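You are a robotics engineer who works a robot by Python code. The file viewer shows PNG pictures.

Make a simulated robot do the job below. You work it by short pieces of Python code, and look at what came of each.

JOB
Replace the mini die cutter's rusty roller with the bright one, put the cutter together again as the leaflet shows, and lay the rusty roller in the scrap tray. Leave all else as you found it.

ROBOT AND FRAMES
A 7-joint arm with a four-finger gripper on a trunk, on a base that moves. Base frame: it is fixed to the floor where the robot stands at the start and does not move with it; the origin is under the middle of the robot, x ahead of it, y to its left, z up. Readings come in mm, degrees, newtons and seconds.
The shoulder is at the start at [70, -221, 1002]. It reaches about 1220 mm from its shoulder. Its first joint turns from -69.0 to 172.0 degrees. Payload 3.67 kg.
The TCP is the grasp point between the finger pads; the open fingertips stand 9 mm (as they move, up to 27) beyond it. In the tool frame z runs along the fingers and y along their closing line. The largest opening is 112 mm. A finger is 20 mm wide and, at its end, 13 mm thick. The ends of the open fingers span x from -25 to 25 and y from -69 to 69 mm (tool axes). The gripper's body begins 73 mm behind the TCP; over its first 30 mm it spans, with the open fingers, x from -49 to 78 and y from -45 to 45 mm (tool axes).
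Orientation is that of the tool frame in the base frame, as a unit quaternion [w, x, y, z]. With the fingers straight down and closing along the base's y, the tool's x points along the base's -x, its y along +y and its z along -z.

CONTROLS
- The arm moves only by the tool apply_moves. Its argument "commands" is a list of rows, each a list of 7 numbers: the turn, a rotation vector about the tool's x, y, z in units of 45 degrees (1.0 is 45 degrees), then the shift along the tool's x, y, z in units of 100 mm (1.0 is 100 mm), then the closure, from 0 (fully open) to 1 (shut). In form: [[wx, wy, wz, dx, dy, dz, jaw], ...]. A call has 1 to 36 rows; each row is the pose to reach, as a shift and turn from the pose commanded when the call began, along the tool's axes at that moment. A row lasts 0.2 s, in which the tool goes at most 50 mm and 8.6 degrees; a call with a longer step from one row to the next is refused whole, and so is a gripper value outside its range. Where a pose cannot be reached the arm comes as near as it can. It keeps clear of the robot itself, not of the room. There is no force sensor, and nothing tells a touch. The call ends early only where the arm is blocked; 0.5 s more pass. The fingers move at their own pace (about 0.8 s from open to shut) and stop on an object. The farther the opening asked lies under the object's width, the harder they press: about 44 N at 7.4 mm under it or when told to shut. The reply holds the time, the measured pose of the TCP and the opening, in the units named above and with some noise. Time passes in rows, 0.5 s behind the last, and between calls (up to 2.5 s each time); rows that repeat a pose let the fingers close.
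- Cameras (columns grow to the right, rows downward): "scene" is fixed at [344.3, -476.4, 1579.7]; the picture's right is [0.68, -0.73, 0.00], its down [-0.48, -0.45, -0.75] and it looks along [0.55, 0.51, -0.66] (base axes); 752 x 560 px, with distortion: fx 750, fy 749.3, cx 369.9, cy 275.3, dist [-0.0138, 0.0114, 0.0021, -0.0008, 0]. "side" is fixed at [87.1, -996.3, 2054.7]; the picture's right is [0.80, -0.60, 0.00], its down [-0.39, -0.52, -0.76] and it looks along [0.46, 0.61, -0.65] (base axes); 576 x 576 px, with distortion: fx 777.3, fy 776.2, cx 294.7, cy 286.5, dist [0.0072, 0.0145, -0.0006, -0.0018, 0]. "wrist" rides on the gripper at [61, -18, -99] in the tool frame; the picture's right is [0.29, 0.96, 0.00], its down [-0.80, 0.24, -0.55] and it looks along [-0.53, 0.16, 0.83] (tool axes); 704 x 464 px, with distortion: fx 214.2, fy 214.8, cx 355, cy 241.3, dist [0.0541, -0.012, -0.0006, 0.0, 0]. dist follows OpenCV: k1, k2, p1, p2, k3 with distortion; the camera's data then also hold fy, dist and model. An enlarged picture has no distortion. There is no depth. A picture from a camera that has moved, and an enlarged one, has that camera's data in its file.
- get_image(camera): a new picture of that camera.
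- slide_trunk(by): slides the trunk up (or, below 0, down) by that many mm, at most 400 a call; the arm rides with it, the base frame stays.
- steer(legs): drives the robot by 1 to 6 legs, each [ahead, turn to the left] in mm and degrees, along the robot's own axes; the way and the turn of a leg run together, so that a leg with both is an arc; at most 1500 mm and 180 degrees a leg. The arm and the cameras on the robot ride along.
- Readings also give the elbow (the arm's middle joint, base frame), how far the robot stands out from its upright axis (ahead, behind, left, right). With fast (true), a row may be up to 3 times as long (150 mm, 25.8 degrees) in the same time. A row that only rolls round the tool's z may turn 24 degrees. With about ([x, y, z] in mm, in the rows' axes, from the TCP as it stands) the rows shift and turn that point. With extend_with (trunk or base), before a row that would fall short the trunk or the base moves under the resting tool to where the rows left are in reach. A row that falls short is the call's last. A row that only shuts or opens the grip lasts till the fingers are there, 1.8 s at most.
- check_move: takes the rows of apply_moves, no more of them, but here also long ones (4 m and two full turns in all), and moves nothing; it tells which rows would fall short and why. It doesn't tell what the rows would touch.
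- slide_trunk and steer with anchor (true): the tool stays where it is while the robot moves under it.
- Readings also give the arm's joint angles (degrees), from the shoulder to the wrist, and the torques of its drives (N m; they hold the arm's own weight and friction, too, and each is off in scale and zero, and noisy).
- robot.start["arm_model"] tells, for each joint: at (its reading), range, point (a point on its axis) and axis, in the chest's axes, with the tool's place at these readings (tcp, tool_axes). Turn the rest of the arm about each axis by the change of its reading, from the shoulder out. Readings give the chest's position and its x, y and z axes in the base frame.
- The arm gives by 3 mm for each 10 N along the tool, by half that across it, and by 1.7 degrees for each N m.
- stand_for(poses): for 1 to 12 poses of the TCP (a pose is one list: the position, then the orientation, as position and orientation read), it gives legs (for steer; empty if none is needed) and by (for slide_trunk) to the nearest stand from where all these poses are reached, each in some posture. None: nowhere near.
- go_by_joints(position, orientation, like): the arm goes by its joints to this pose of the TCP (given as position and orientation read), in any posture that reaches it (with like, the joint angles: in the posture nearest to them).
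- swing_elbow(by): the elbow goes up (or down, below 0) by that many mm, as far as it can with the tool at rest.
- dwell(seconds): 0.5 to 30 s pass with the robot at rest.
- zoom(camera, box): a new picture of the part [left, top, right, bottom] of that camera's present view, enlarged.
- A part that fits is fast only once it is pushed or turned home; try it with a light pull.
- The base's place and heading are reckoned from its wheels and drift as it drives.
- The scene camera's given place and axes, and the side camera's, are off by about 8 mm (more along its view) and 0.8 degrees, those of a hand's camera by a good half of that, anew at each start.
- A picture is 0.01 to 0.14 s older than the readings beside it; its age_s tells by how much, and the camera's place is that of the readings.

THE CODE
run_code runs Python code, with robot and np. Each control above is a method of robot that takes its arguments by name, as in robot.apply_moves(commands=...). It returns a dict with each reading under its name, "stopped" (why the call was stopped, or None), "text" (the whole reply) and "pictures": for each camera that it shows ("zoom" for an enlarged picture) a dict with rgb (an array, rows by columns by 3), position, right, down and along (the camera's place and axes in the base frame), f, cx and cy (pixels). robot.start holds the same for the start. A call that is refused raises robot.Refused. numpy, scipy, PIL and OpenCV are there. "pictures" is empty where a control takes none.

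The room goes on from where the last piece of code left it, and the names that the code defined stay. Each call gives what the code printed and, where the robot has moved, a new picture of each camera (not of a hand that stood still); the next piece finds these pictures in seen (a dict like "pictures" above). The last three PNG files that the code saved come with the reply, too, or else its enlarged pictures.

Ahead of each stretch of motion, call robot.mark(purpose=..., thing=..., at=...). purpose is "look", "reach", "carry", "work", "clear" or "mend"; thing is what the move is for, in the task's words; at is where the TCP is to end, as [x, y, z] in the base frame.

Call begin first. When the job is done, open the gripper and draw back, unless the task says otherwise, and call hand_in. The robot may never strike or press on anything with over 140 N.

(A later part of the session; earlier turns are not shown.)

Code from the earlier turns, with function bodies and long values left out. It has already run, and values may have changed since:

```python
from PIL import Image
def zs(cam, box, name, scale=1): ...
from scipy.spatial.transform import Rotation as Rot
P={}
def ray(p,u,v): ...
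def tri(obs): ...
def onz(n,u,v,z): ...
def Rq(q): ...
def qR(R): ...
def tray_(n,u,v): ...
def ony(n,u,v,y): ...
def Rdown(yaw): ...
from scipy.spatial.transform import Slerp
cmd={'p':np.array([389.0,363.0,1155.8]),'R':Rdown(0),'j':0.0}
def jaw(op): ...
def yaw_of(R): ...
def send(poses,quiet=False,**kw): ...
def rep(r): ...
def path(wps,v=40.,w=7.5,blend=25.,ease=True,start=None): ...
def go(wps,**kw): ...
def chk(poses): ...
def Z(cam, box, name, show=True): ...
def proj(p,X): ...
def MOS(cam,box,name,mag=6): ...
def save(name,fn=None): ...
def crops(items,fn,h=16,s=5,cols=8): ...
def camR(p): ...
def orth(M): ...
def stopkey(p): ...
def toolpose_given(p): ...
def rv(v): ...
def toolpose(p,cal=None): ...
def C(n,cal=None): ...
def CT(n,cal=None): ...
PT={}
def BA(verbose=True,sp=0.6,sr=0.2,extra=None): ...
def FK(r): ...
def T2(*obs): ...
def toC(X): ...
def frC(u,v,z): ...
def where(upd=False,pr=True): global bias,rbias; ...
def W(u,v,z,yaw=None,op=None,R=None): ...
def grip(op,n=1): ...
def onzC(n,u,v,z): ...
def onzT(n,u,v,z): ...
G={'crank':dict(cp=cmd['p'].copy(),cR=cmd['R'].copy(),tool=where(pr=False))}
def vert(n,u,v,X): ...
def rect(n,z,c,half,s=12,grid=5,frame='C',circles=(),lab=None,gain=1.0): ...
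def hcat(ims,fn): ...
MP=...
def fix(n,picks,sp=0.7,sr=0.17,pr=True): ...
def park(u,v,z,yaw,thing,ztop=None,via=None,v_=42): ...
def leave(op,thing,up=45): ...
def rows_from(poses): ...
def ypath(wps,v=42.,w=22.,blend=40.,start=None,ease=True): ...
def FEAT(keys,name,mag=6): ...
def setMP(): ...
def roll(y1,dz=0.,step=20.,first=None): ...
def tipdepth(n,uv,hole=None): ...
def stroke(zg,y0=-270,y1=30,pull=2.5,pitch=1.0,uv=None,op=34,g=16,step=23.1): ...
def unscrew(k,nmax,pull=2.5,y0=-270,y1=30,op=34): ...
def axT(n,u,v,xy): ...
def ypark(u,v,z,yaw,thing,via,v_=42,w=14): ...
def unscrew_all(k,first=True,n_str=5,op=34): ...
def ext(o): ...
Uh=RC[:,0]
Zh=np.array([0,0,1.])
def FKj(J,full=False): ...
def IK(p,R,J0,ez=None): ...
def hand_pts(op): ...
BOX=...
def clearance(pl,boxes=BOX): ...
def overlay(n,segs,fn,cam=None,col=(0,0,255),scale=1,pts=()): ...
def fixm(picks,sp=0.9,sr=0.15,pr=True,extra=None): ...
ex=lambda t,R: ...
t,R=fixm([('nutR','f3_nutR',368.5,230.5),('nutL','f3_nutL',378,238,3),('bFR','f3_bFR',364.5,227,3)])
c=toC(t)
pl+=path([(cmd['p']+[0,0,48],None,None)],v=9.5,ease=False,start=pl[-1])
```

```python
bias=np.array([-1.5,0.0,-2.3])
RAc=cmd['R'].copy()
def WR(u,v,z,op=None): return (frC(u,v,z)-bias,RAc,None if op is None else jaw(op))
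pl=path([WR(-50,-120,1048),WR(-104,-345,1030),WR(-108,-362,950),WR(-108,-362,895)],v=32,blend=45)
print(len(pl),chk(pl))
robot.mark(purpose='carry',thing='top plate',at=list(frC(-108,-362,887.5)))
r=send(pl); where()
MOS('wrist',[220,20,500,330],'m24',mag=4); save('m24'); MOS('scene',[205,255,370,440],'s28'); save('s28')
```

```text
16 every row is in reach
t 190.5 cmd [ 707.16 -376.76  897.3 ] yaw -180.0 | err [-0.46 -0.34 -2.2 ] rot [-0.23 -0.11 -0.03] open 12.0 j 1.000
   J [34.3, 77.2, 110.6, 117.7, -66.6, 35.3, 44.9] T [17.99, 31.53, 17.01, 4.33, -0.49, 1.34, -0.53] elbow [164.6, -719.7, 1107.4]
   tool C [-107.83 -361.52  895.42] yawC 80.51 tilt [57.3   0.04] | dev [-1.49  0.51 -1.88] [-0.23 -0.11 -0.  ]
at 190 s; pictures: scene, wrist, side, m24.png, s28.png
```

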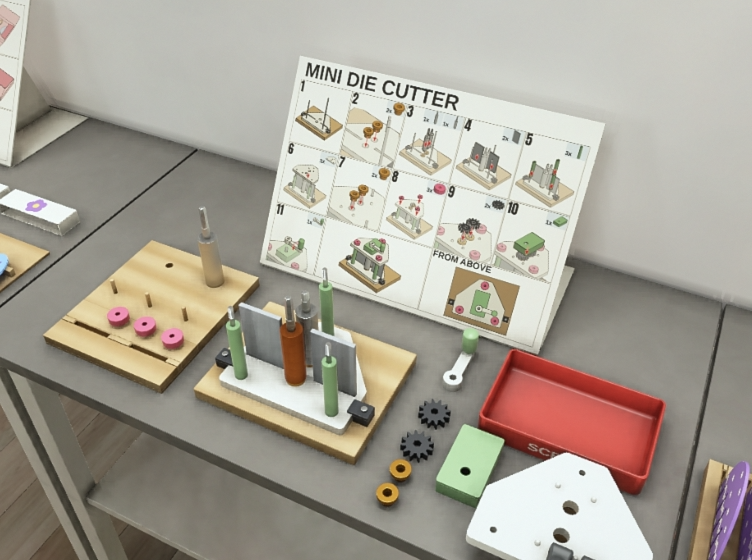

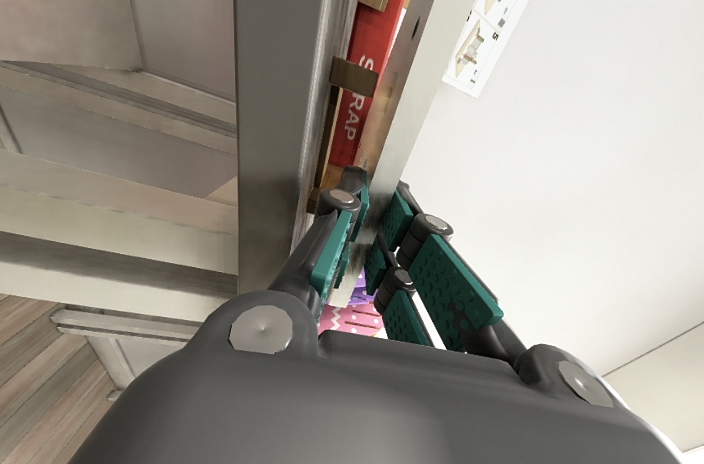

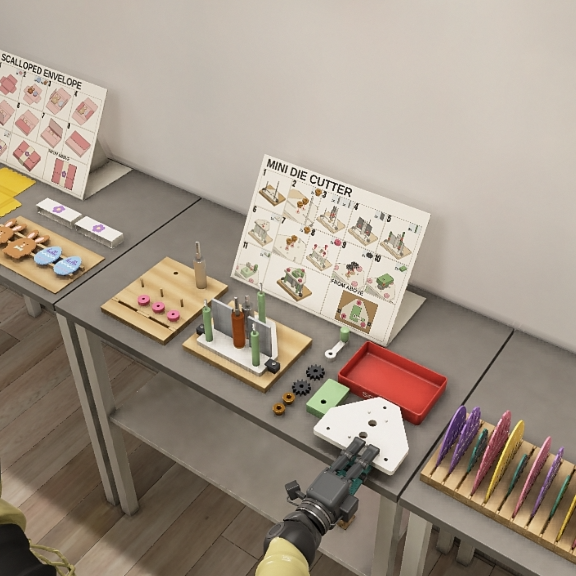

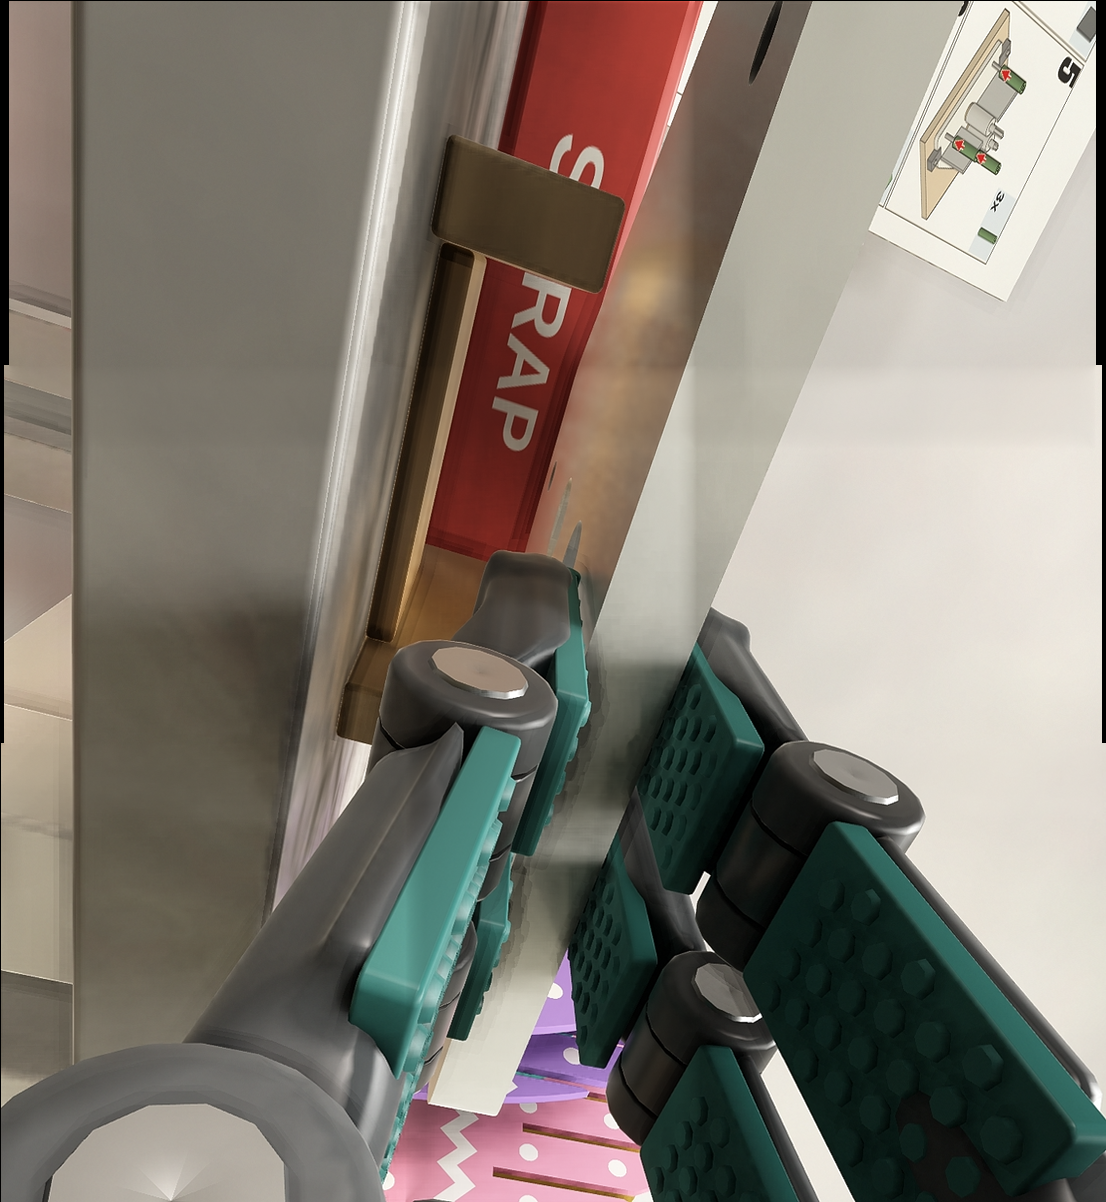

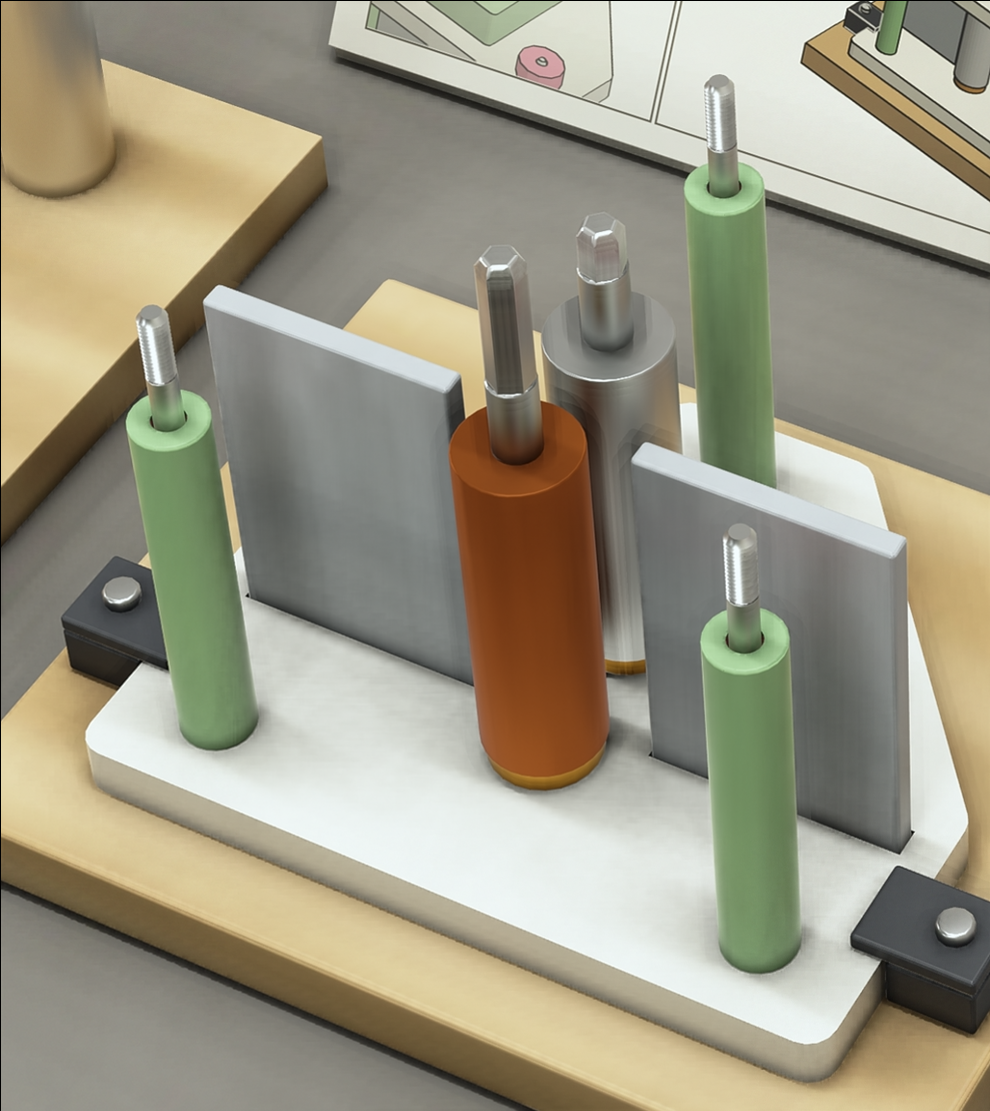

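```python
for z in (30,32,34):
    print(z,[onzT('m24',*uv,z) for uv in [(625,200),(601,293),(452,135),(432,234),(336,736)]])
print('table edge',[onzT('m24',*uv,-8.7) for uv in [(395,10),(330,400),(265,920)]])
```

```text
30 [array([ 66.18, -14.06,  30.  ]), array([ 56.74, -13.76,  30.  ]), array([ 66.1 , -34.85,  30.  ]), array([ 56.56, -35.  ,  30.  ]), array([-12.45, -35.26,  30.  ])]
32 [array([ 66.34, -13.91,  32.  ]), array([ 56.75, -13.61,  32.  ]), array([ 66.26, -35.04,  32.  ]), array([ 56.57, -35.19,  32.  ]), array([-13.54, -35.45,  32.  ])]
34 [array([ 66.5 , -13.77,  34.  ]), array([ 56.76, -13.46,  34.  ]), array([ 66.42, -35.22,  34.  ]), array([ 56.58, -35.38,  34.  ]), array([-14.63, -35.64,  34.  ])]
table edge [array([ 68.72, -36.96,  -8.7 ]), array([ 41.86, -37.5 ,  -8.7 ]), array([-20.16, -36.09,  -8.7 ])]
at 190 s; pictures: none, as the robot has not moved
```

```python
r=go([(cmd['p']+[0,0,-8.0],None,None)],v=3,ease=False)
G['plate'].update(park=(cmd['p'].copy(),cmd['R'].copy()))
MOS('wrist',[220,20,500,330],'m25',mag=4)
robot.mark(purpose='clear',thing='top plate',at=list(frC(-150,-362,887.5)))
r=send(grip(18.5)); where()
MOS('wrist',[220,20,500,330],'m26',mag=4)
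Image.fromarray(np.hstack([P['m25']['rgb'][:,300:1000],P['m26']['rgb'][:,300:1000]])).save('a.png')
```

```text
t 191.3 cmd [ 707.16 -376.76  889.3 ] yaw -180.0 | err [ 0.34  0.86 -1.  ] rot [-0.14  0.02 -0.03] open 12.0 j 1.000
   J [34.0, 76.8, 110.2, 117.2, -67.5, 35.7, 45.5] T [16.81, 31.5, 16.57, 4.25, -0.42, 1.27, -0.44] elbow [163.9, -719.0, 1100.2]
t 192.1 cmd [ 707.16 -376.76  889.3 ] yaw -180.0 | err [-1.16 -1.64 -0.4 ] rot [-0.14  0.02 -0.03] open 18.7 j 0.835
   J [34.1, 76.8, 110.2, 117.2, -67.5, 35.6, 45.6] T [16.34, 31.85, 16.25, 3.91, -0.46, 1.17, -0.46] elbow [163.9, -719.0, 1100.2]
   tool C [-107.15 -361.97  888.25] yawC 100.73 tilt [57.3   0.03] | dev [-0.7   0.28 -1.05] [-0.17 -0.15 -0.01]
at 192 s; pictures: scene, wrist, side, a.png
```

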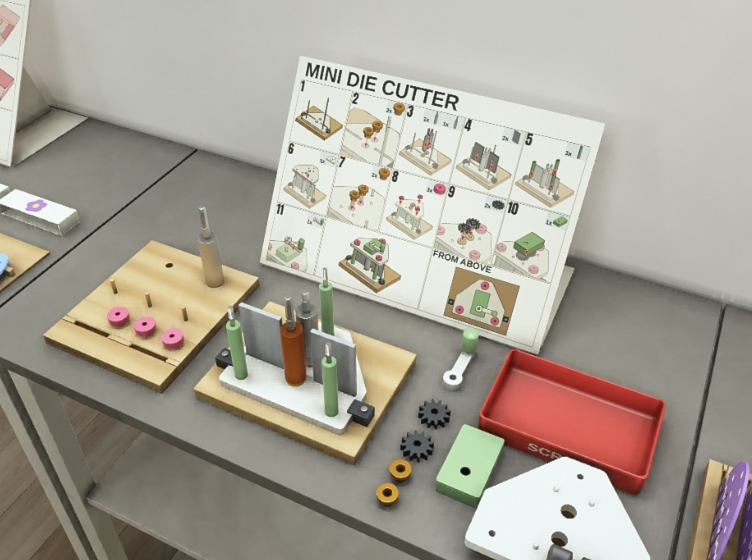

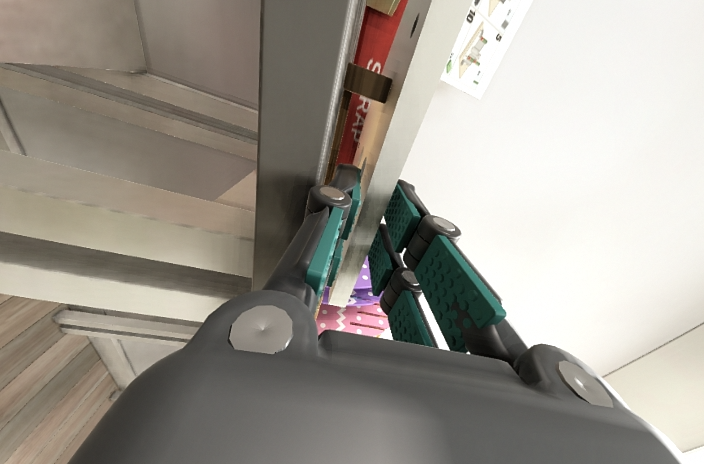

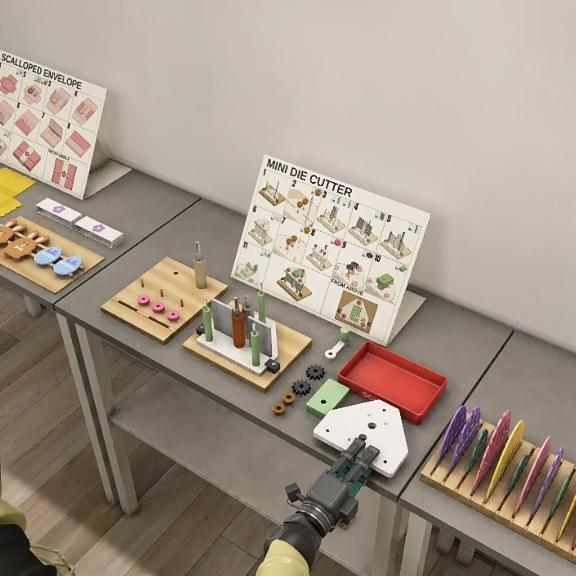

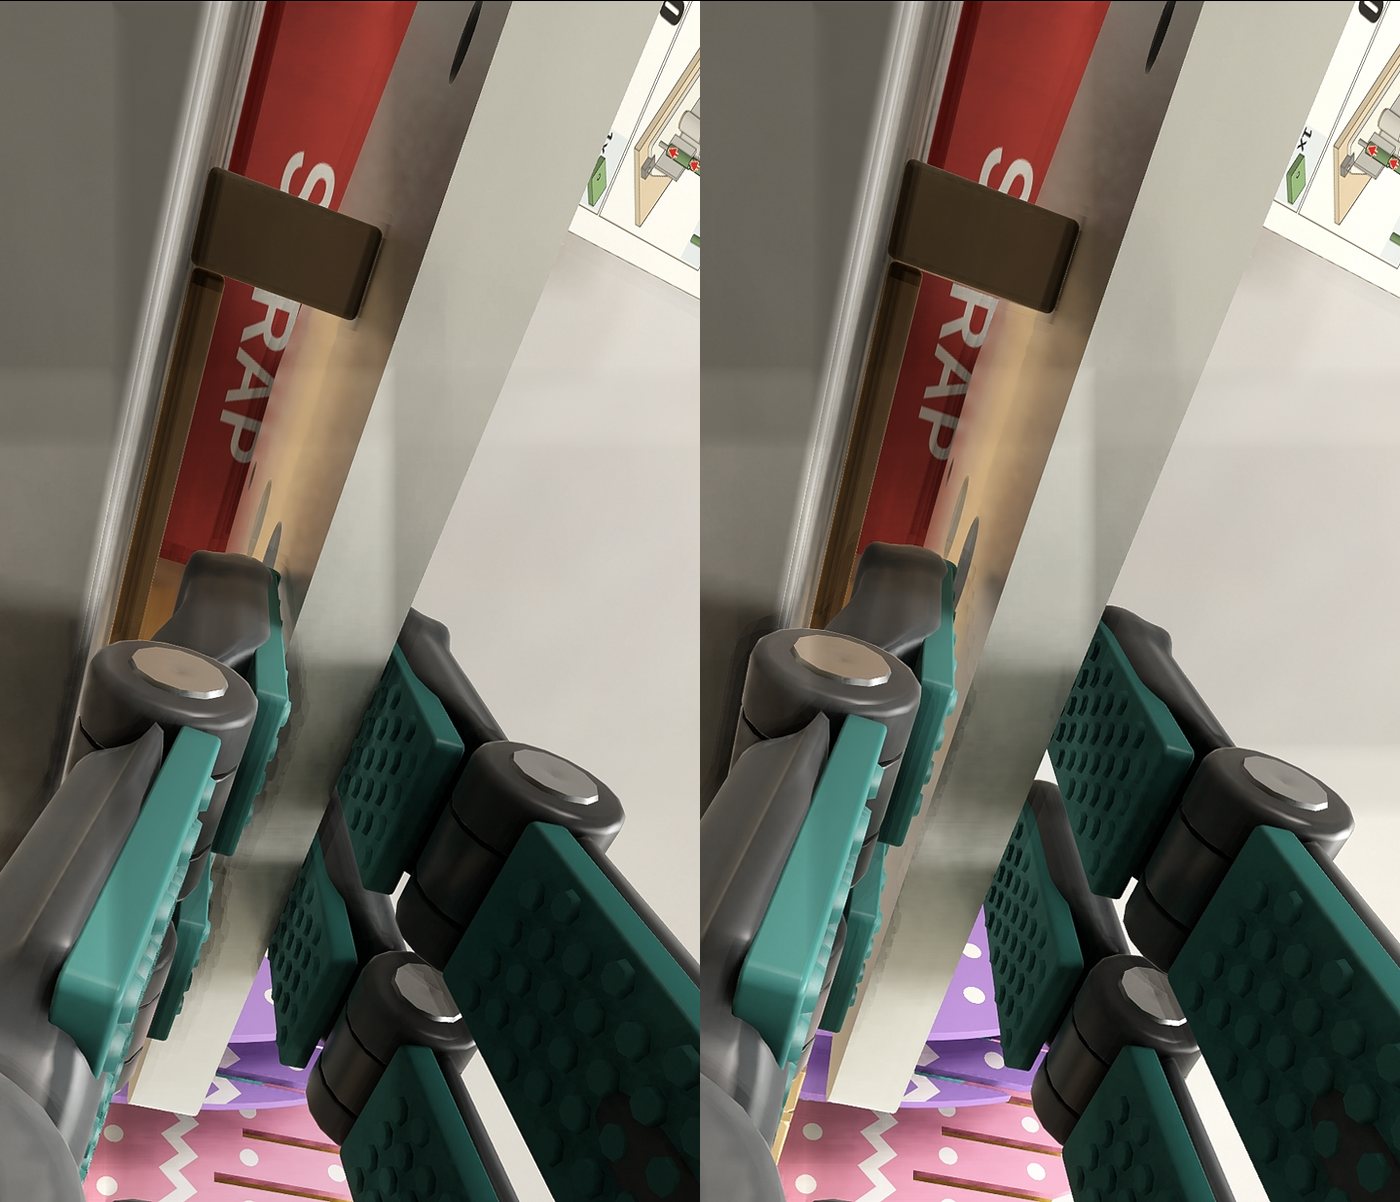

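```python
MOS('scene',[150,195,275,300],'s29')
cd=lambda X: (C('s28')['position'][:2]-X[:2])/np.linalg.norm(C('s28')['position'][:2]-X[:2])
X=frC(0,0,0)
print('body top',vert('s28',519,449,X),'dia',np.linalg.norm(onzC('s28',450,452,973)-onzC('s28',588,446,973)))
print('body bottom',vert('s28',545,779,np.array([*(X[:2]+cd(X)*13),0])),'bush bottom',vert('s28',545,790,np.array([*(X[:2]+cd(X)*11.8),0])))
for nm,uv in [('gL inner front',(447,391)),('gL inner back',(461,374)),('gR inner front',(633,460)),('gR outer front',(894,559)),('gL outer',(204,303))]: print(nm,onzC('s28',*uv,973))
print('new roller',toC(PT['rtip']),'hole',toC(PT['hole']))
Xn=PT['rtip']
hcat([rect('s29',1004.7,toC(Xn)[:2],8,s=28,grid=2),rect('w7',1004.7,toC(Xn)[:2],8,s=28,grid=2),rect('s28',1023.25,(0,0),8,s=28,grid=2)],'a.png'); save('s29')
```

```text
body top 973.3739387937065 dia 25.834769045634314
body bottom 894.0327533158893 bush bottom 889.3407922160403
gL inner front [  7.52  20.28 973.  ]
gL inner back [ 12.66  20.33 973.  ]
gR inner front [  7.53 -20.51 973.  ]
gR outer front [  7.05 -75.86 973.  ]
gL outer [  7.01  75.27 973.  ]
new roller [ 112.22  199.91 1004.67] hole [112.43 279.84 875.47]
at 192 s; pictures: a.png, s29.png
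```

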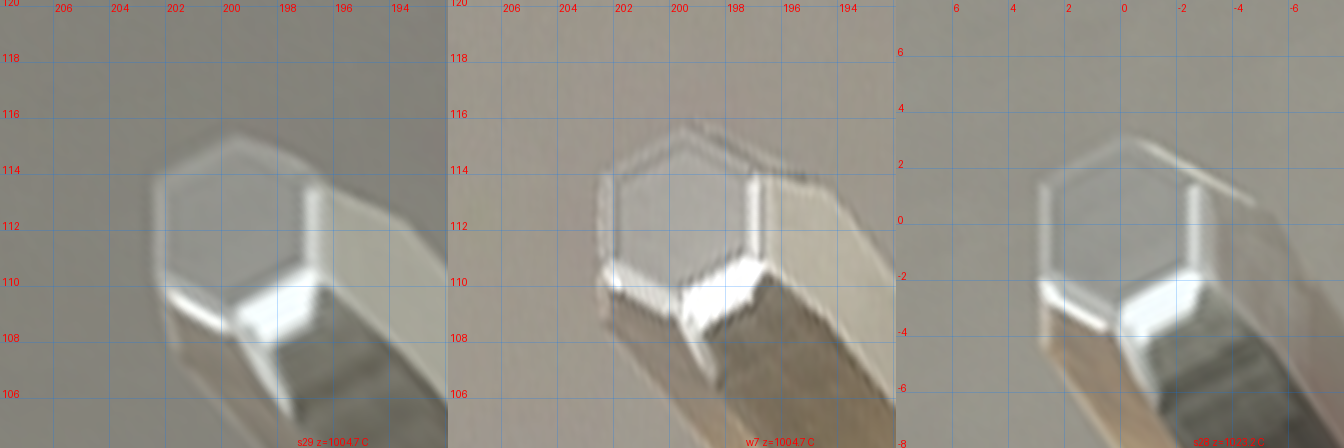

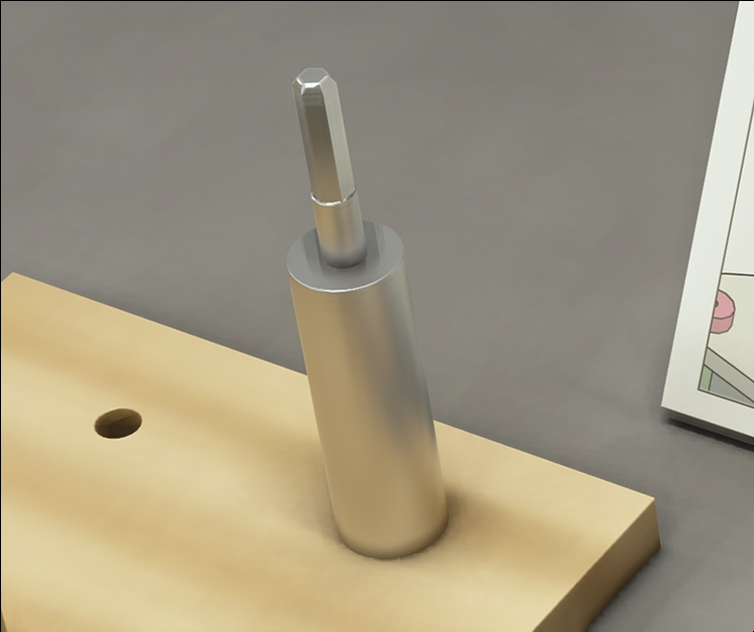

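```python
def Rp(th,yaw=0):
    c,s=np.cos(np.radians(th)),np.sin(np.radians(th)); z=c*Uh-s*Zh; x=s*Uh+c*Zh
    return rv([0,0,yaw])@np.stack([x,np.cross(z,x),z],1)
R30=Rp(30)
robot.mark(purpose='clear',thing='top plate',at=list(frC(-150,-362,887.5)))
pl0=path([(cmd['p']-Uh*38,None,None)],v=14,ease=False)
bias=np.array([-1.5,0.3,-2.3]); rbias=np.zeros(3)
sl=Slerp([0,1],Rot.from_matrix([cmd['R'],R30]))
pl=path([(cmd['p']-Uh*44+[0,0,45],sl(0.03).as_matrix(),None),W(-110,-180,1020,R=sl(0.55).as_matrix(),op=22),W(-62,0,1050,R=R30,op=24),W(-30,0,1038,R=R30,op=24)],v=36,w=8,blend=35,start=pl0[-1])
pl+=path([W(-2.2,0,1027,R=R30,op=24)],v=11,start=pl[-1],ease=False)
B2=dict(table=BOX['table'],plate=((-107,-428,881),(33,-258,899)),spR=((-32,-70,880),(-16,-54,1004)),spL=((-32,54,880),(-16,70,1004)),guides=((7,-76,880),(13,76,973)),rear=((28,-6,880),(40,6,1004)))
print(len(pl0+pl),chk(pl0+pl),clearance(pl,B2))
```

```text
21 every row is in reach {'table': (23.8, 0), 'plate': (14.4, 0), 'spR': (24.0, 17), 'spL': (24.0, 17), 'guides': (18.8, 17), 'rear': (13.1, 17)}
at 192 s; pictures: scene, wrist, side
```

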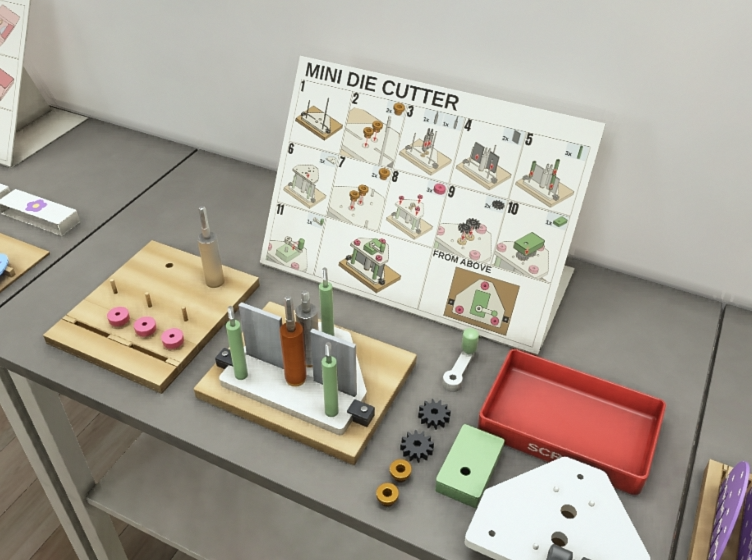

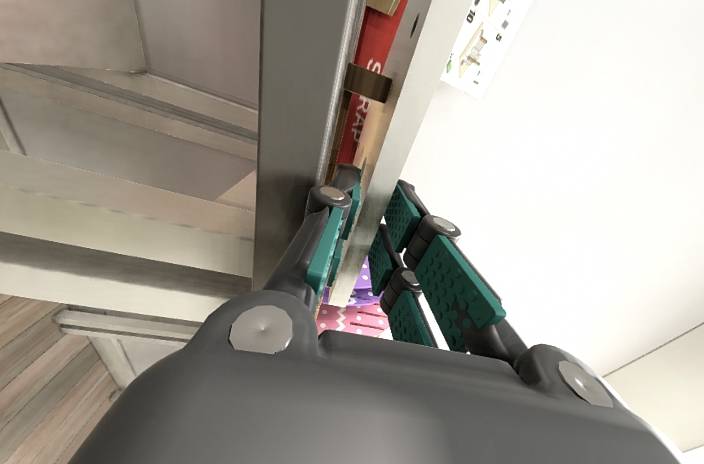

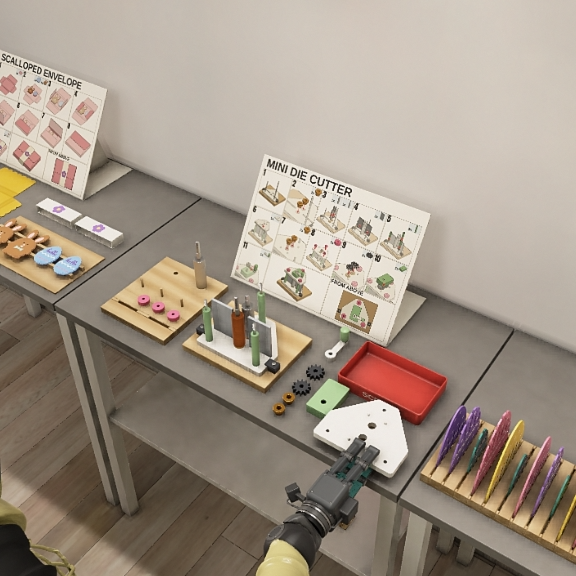

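```python
r=send(pl0,quiet=True)
robot.mark(purpose='reach',thing='rusty roller',at=list(frC(-2.2,0,1027)))
r=send(pl); where()
MOS('wrist',[270,170,470,345],'m27',mag=5); save('m27'); Z('scene',[215,255,380,378],'s30')
```

```text
t 197.0 cmd [ 698.55   -0.02 1029.3 ] yaw -162.4 | err [-0.45 -1.78 -1.9 ] rot [-0.14  0.    0.12] open 23.5 j 0.786
   J [50.3, 35.0, 121.3, 131.1, 16.2, 82.4, 56.2] T [29.72, 7.37, 14.96, 4.25, -0.94, -1.14, -0.5] elbow [422.9, -498.9, 951.8]
   tool C [  -2.1     0.26 1027.84] yawC -179.83 tilt [49.62  0.11] | dev [-1.48  0.58 -1.46] [-0.07 -0.02  0.17]
at 197 s; pictures: scene, wrist, side, m27.png, s30.png
```

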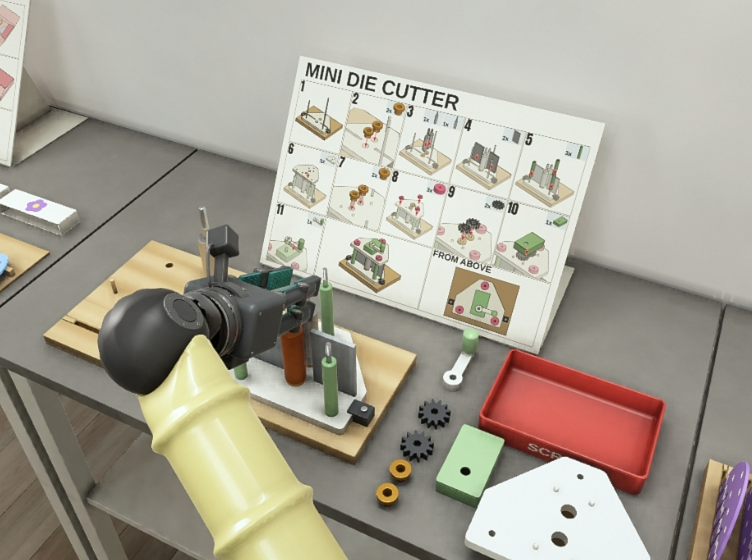

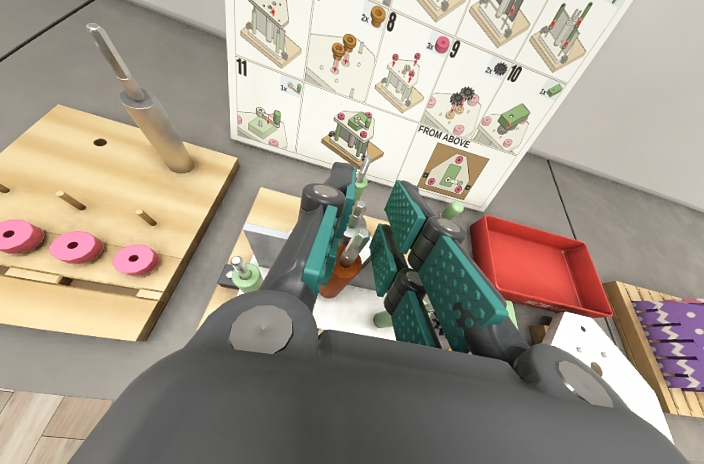

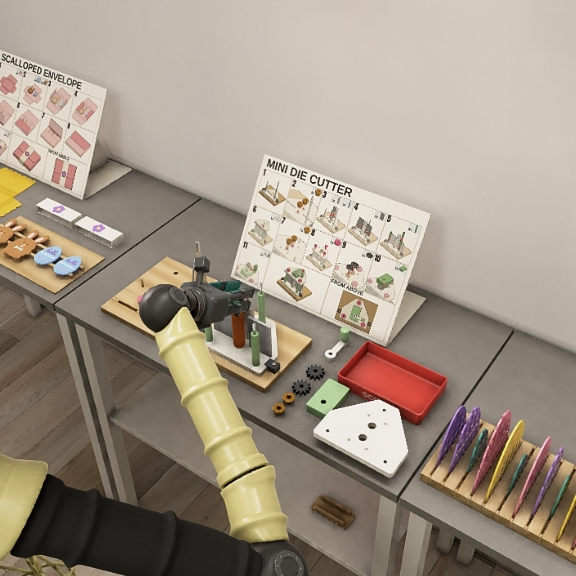

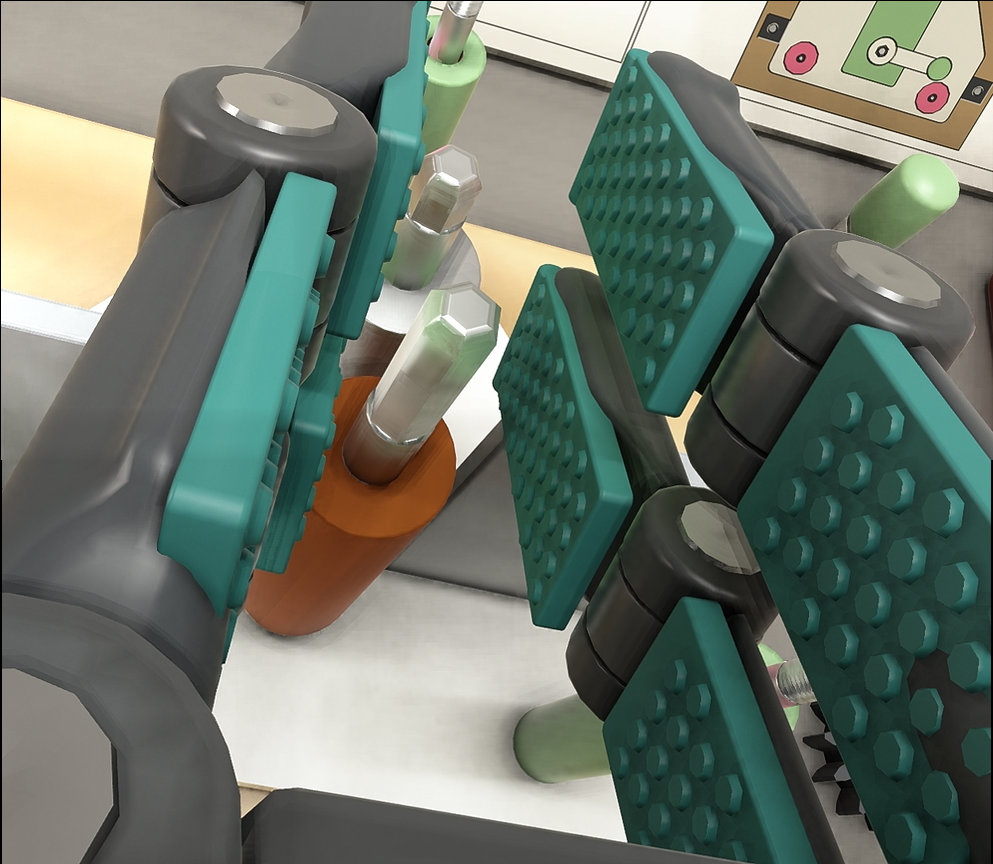

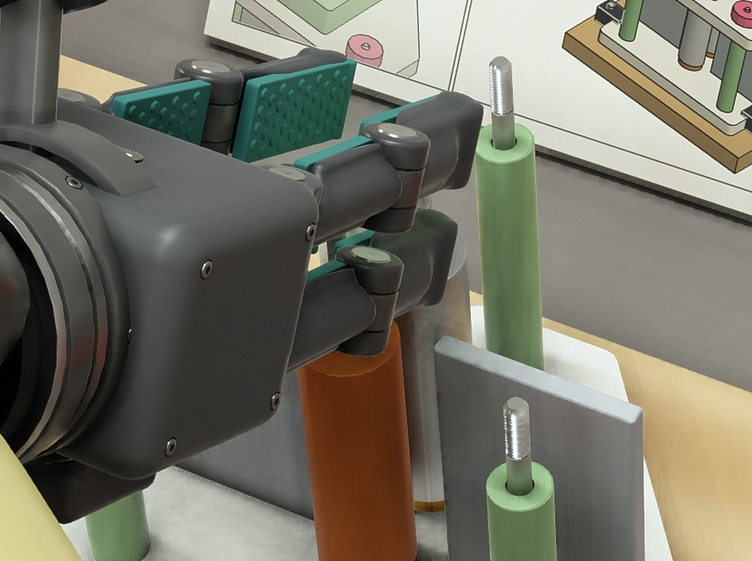

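```python
MP['rear']=frC(33.9,0,1003.3); MP['rtip']=PT['rtip'].copy(); MP['hole']=PT['hole'].copy()
it=FEAT(['nutB','nutL','rtip','hole'],'f4'); it+=[('tip','m27',468,310),('rear','m27',456,168)]; print(it); crops(it,'a.png',h=30,s=3.5 if False else 3,cols=6)
```

```text
[('nutB', 'f4_nutB', np.float64(352.0), np.float64(227.0)), ('nutL', 'f4_nutL', np.float64(345.0), np.float64(230.0)), ('rtip', 'f4_rtip', np.float64(361.0), np.float64(176.0)), ('hole', 'f4_hole', np.float64(350.0), np.float64(232.0)), ('tip', 'm27', 468, 310), ('rear', 'm27', 456, 168)]
at 197 s; pictures: a.png
```

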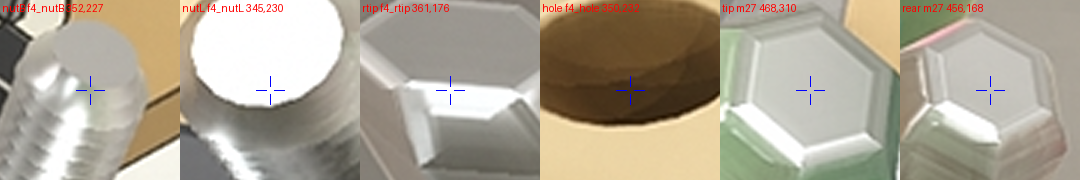

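```python
t,R=fixm([('nutB','f4_nutB',354,213),('nutL','f4_nutL',344.3,214.5,1.5),('tip','m27',468.5,307.5),('rear','m27',455,163),('hole','f4_hole',346,221,4)])
print('shaft tip in tool',R.T@(MP['tip']-t))
```

```text
fix corr [-0.92 -0.67 -0.96 -0.05  0.13 -0.04] res [-1.   0.6 -0.4 -0.4  0.1  0.3  1.5 -0.4  0.2  0.1] 
   tool C [  -3.18   -0.1  1026.88] rot dev C [-0.08  0.14  0.13] dev [-2.4  -0.09 -2.42]
shaft tip in tool [-1.54 -0.09  4.57]
at 197 s; pictures: none, as the robot has not moved
```

```python
bias=t-cmd['p']
r=send(grip(0)); 
G['old']=dict(cp=cmd['p'].copy(),cR=cmd['R'].copy())
MOS('wrist',[290,190,420,320],'m28'); MOS('scene',[255,330,345,410],'s31')
assert 5<r['opening']<10.5
robot.mark(purpose='work',thing='rusty roller',at=list(cmd['p']+[0,0,26]))
r=go([(cmd['p']+[0,0,26],None,None)],v=6.5,ease=False); where()
MOS('wrist',[290,190,420,320],'m29'); MOS('scene',[255,330,345,410],'s32')
Image.fromarray(np.hstack([P['m28']['rgb'],P['m29']['rgb']])).save('a.png'); Image.fromarray(np.hstack([P['s31']['rgb'],P['s32']['rgb']])).save('b.png')
```

```text
t 197.8 cmd [ 698.55   -0.02 1029.3 ] yaw -162.4 | err [-1.55 -1.18 -2.8 ] rot [ 0.07  0.03 -0.02] open 9.3 j 1.000
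   J [50.2, 35.0, 121.3, 131.2, 16.0, 82.6, 56.5] T [29.98, 7.83, 14.26, 3.67, -0.82, -0.7, -0.57] elbow [422.8, -490.9, 953.7]
t 199.1 cmd [ 698.55   -0.02 1055.3 ] yaw -162.4 | err [-2.75 -0.58 -1.6 ] rot [ 0.03  0.03 -0.18] open 9.3 j 1.000
   J [52.3, 34.3, 122.7, 131.9, 18.6, 85.1, 55.9] T [32.54, 6.41, 16.66, 3.85, -1.36, -1.35, -0.44] elbow [433.0, -489.8, 965.0]
   tool C [  -3.16   -0.25 1054.17] yawC 179.83 tilt [49.61 -0.26] | dev [-2.34 -0.23 -1.13] [-0.22 -0.04 -0.17]
at 199 s; pictures: scene, wrist, side, a.png, b.png
```

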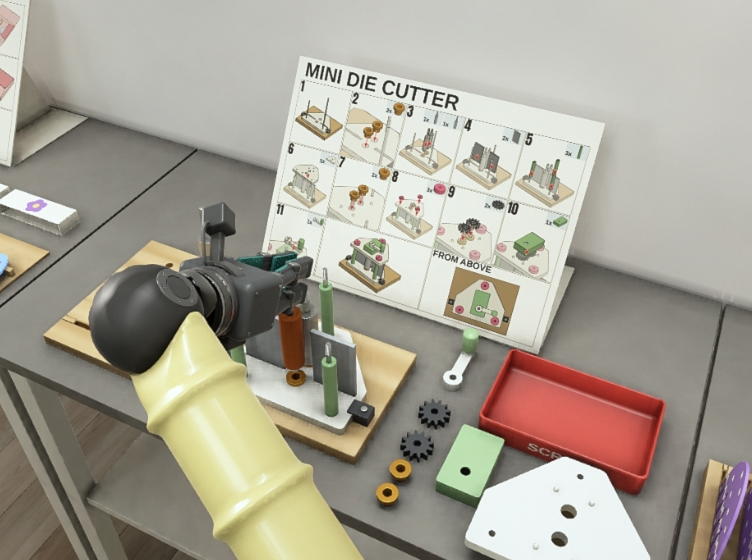

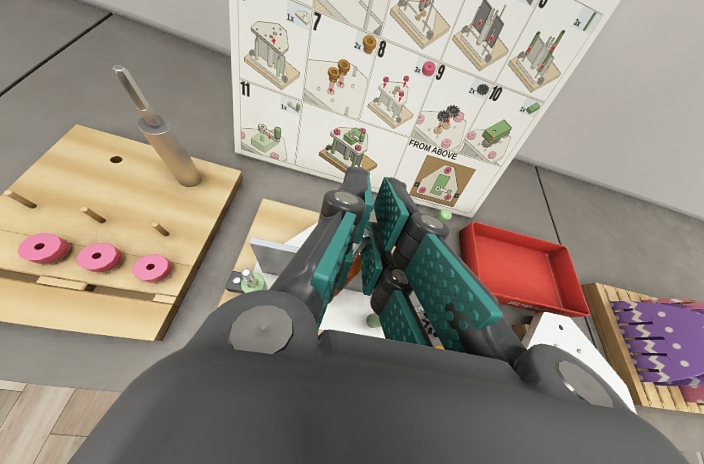

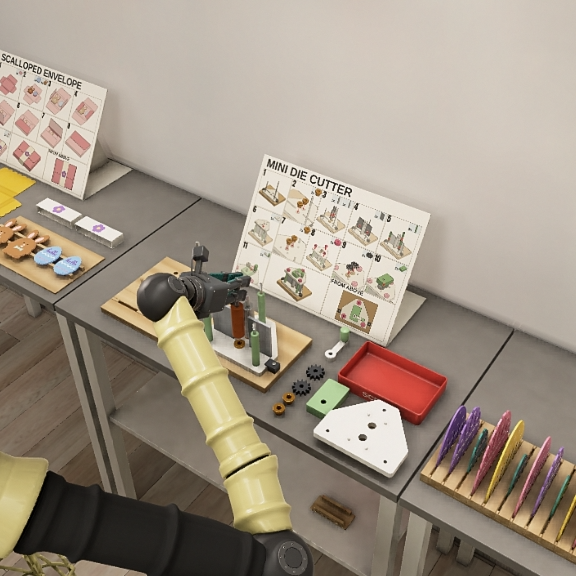

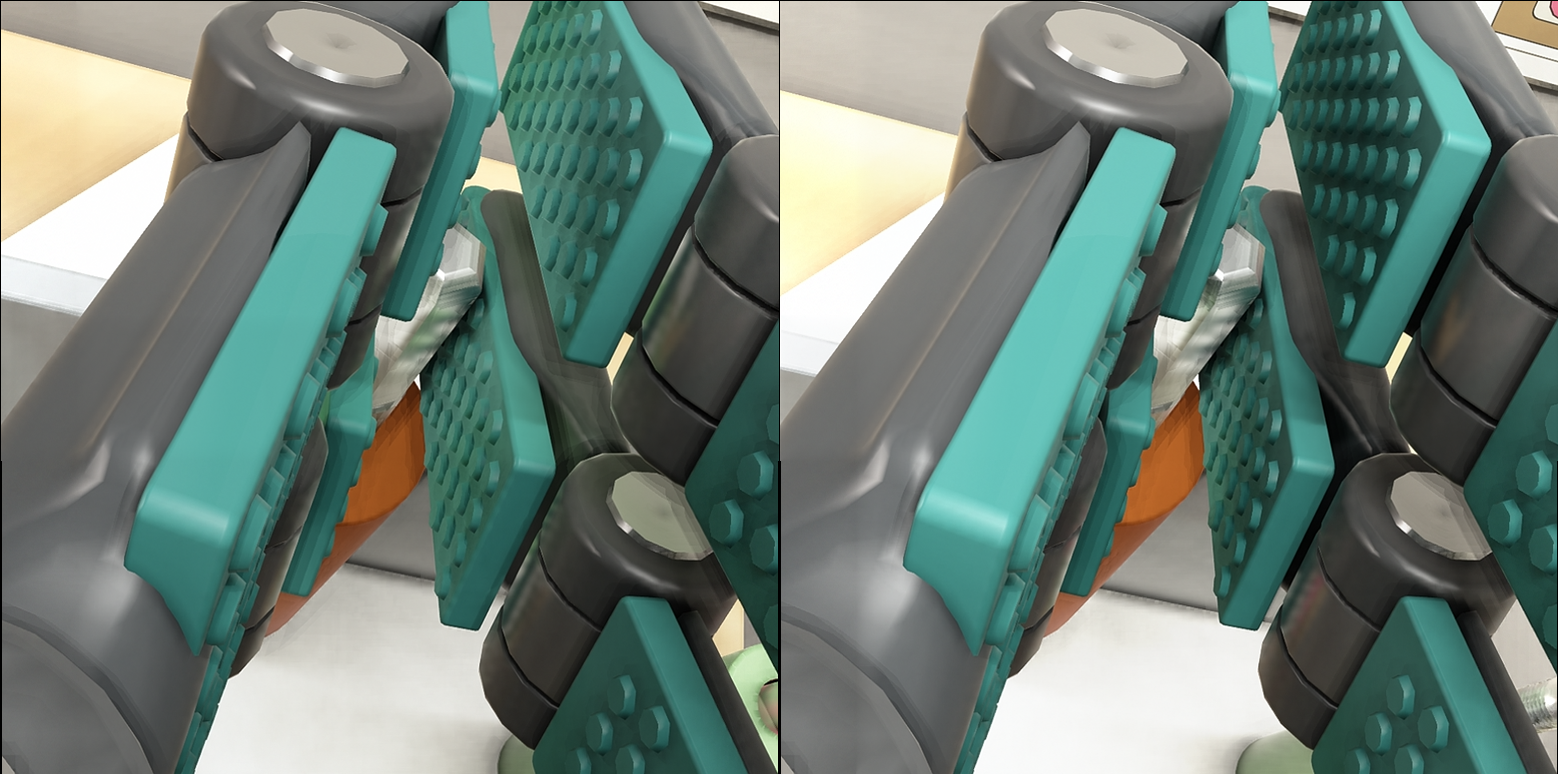

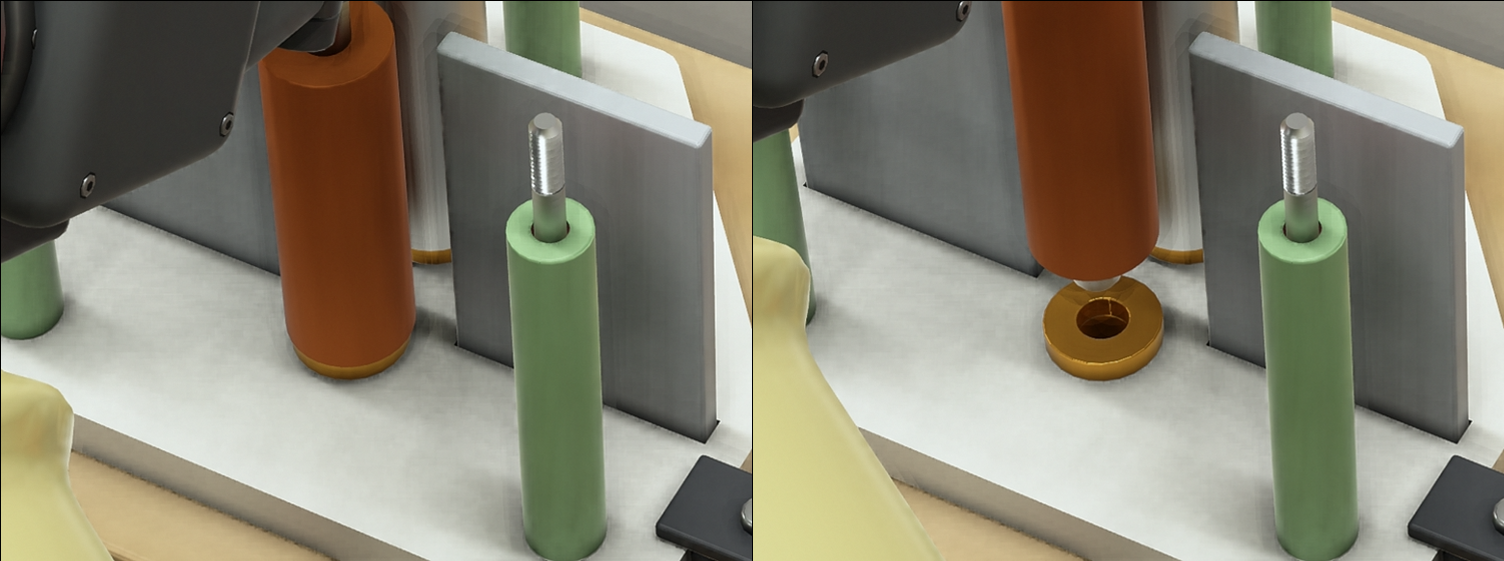

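```python
bias=np.array([-2.2,0.2,-2.4])
pl=path([W(-20,0,1064,R=R30),W(-66,0,1066,R=R30),W(-66,105,1066,R=R30),W(100,276,1062,R=R30),W(109.2,279.8,1045,R=R30),W(109.2,279.8,1028,R=R30)],v=32,blend=25)
print(len(pl),chk(pl))
# roller axis clearance to the left spacer and the bright roller
A=np.array([toC(p+bias)[:2]+[3.2,0] for p,_,_ in pl]); print(np.linalg.norm(A-[-24,62],axis=1).min(),np.linalg.norm(A-[112,200],axis=1).min())
robot.mark(purpose='carry',thing='rusty roller',at=list(frC(109.2,279.8,1008.8)))
r=send(pl); where()
MOS('scene',[120,200,245,293],'s33'); save('s33'); MOS('wrist',[290,190,420,320],'m30'); save('m30')
```

```text
15 every row is in reach
41.677032636218215 59.659934372004365
t 202.5 cmd [ 720.84  300.47 1030.4 ] yaw -162.4 | err [ 0.36 -1.37 -0.9 ] rot [ 0.07  0.03 -0.02] open 9.3 j 1.000
   J [58.3, 1.8, 110.2, 105.6, 5.4, 89.5, 61.4] T [37.77, -9.68, 17.61, 6.62, -1.53, -1.17, -0.52] elbow [520.3, -205.4, 961.3]
   tool C [ 110.01  279.17 1028.71] yawC 179.94 tilt [49.64 -0.13] | dev [-1.23 -0.15 -1.69] [-0.13 -0.09 -0.06]
at 202 s; pictures: scene, wrist, side, s33.png, m30.png
```

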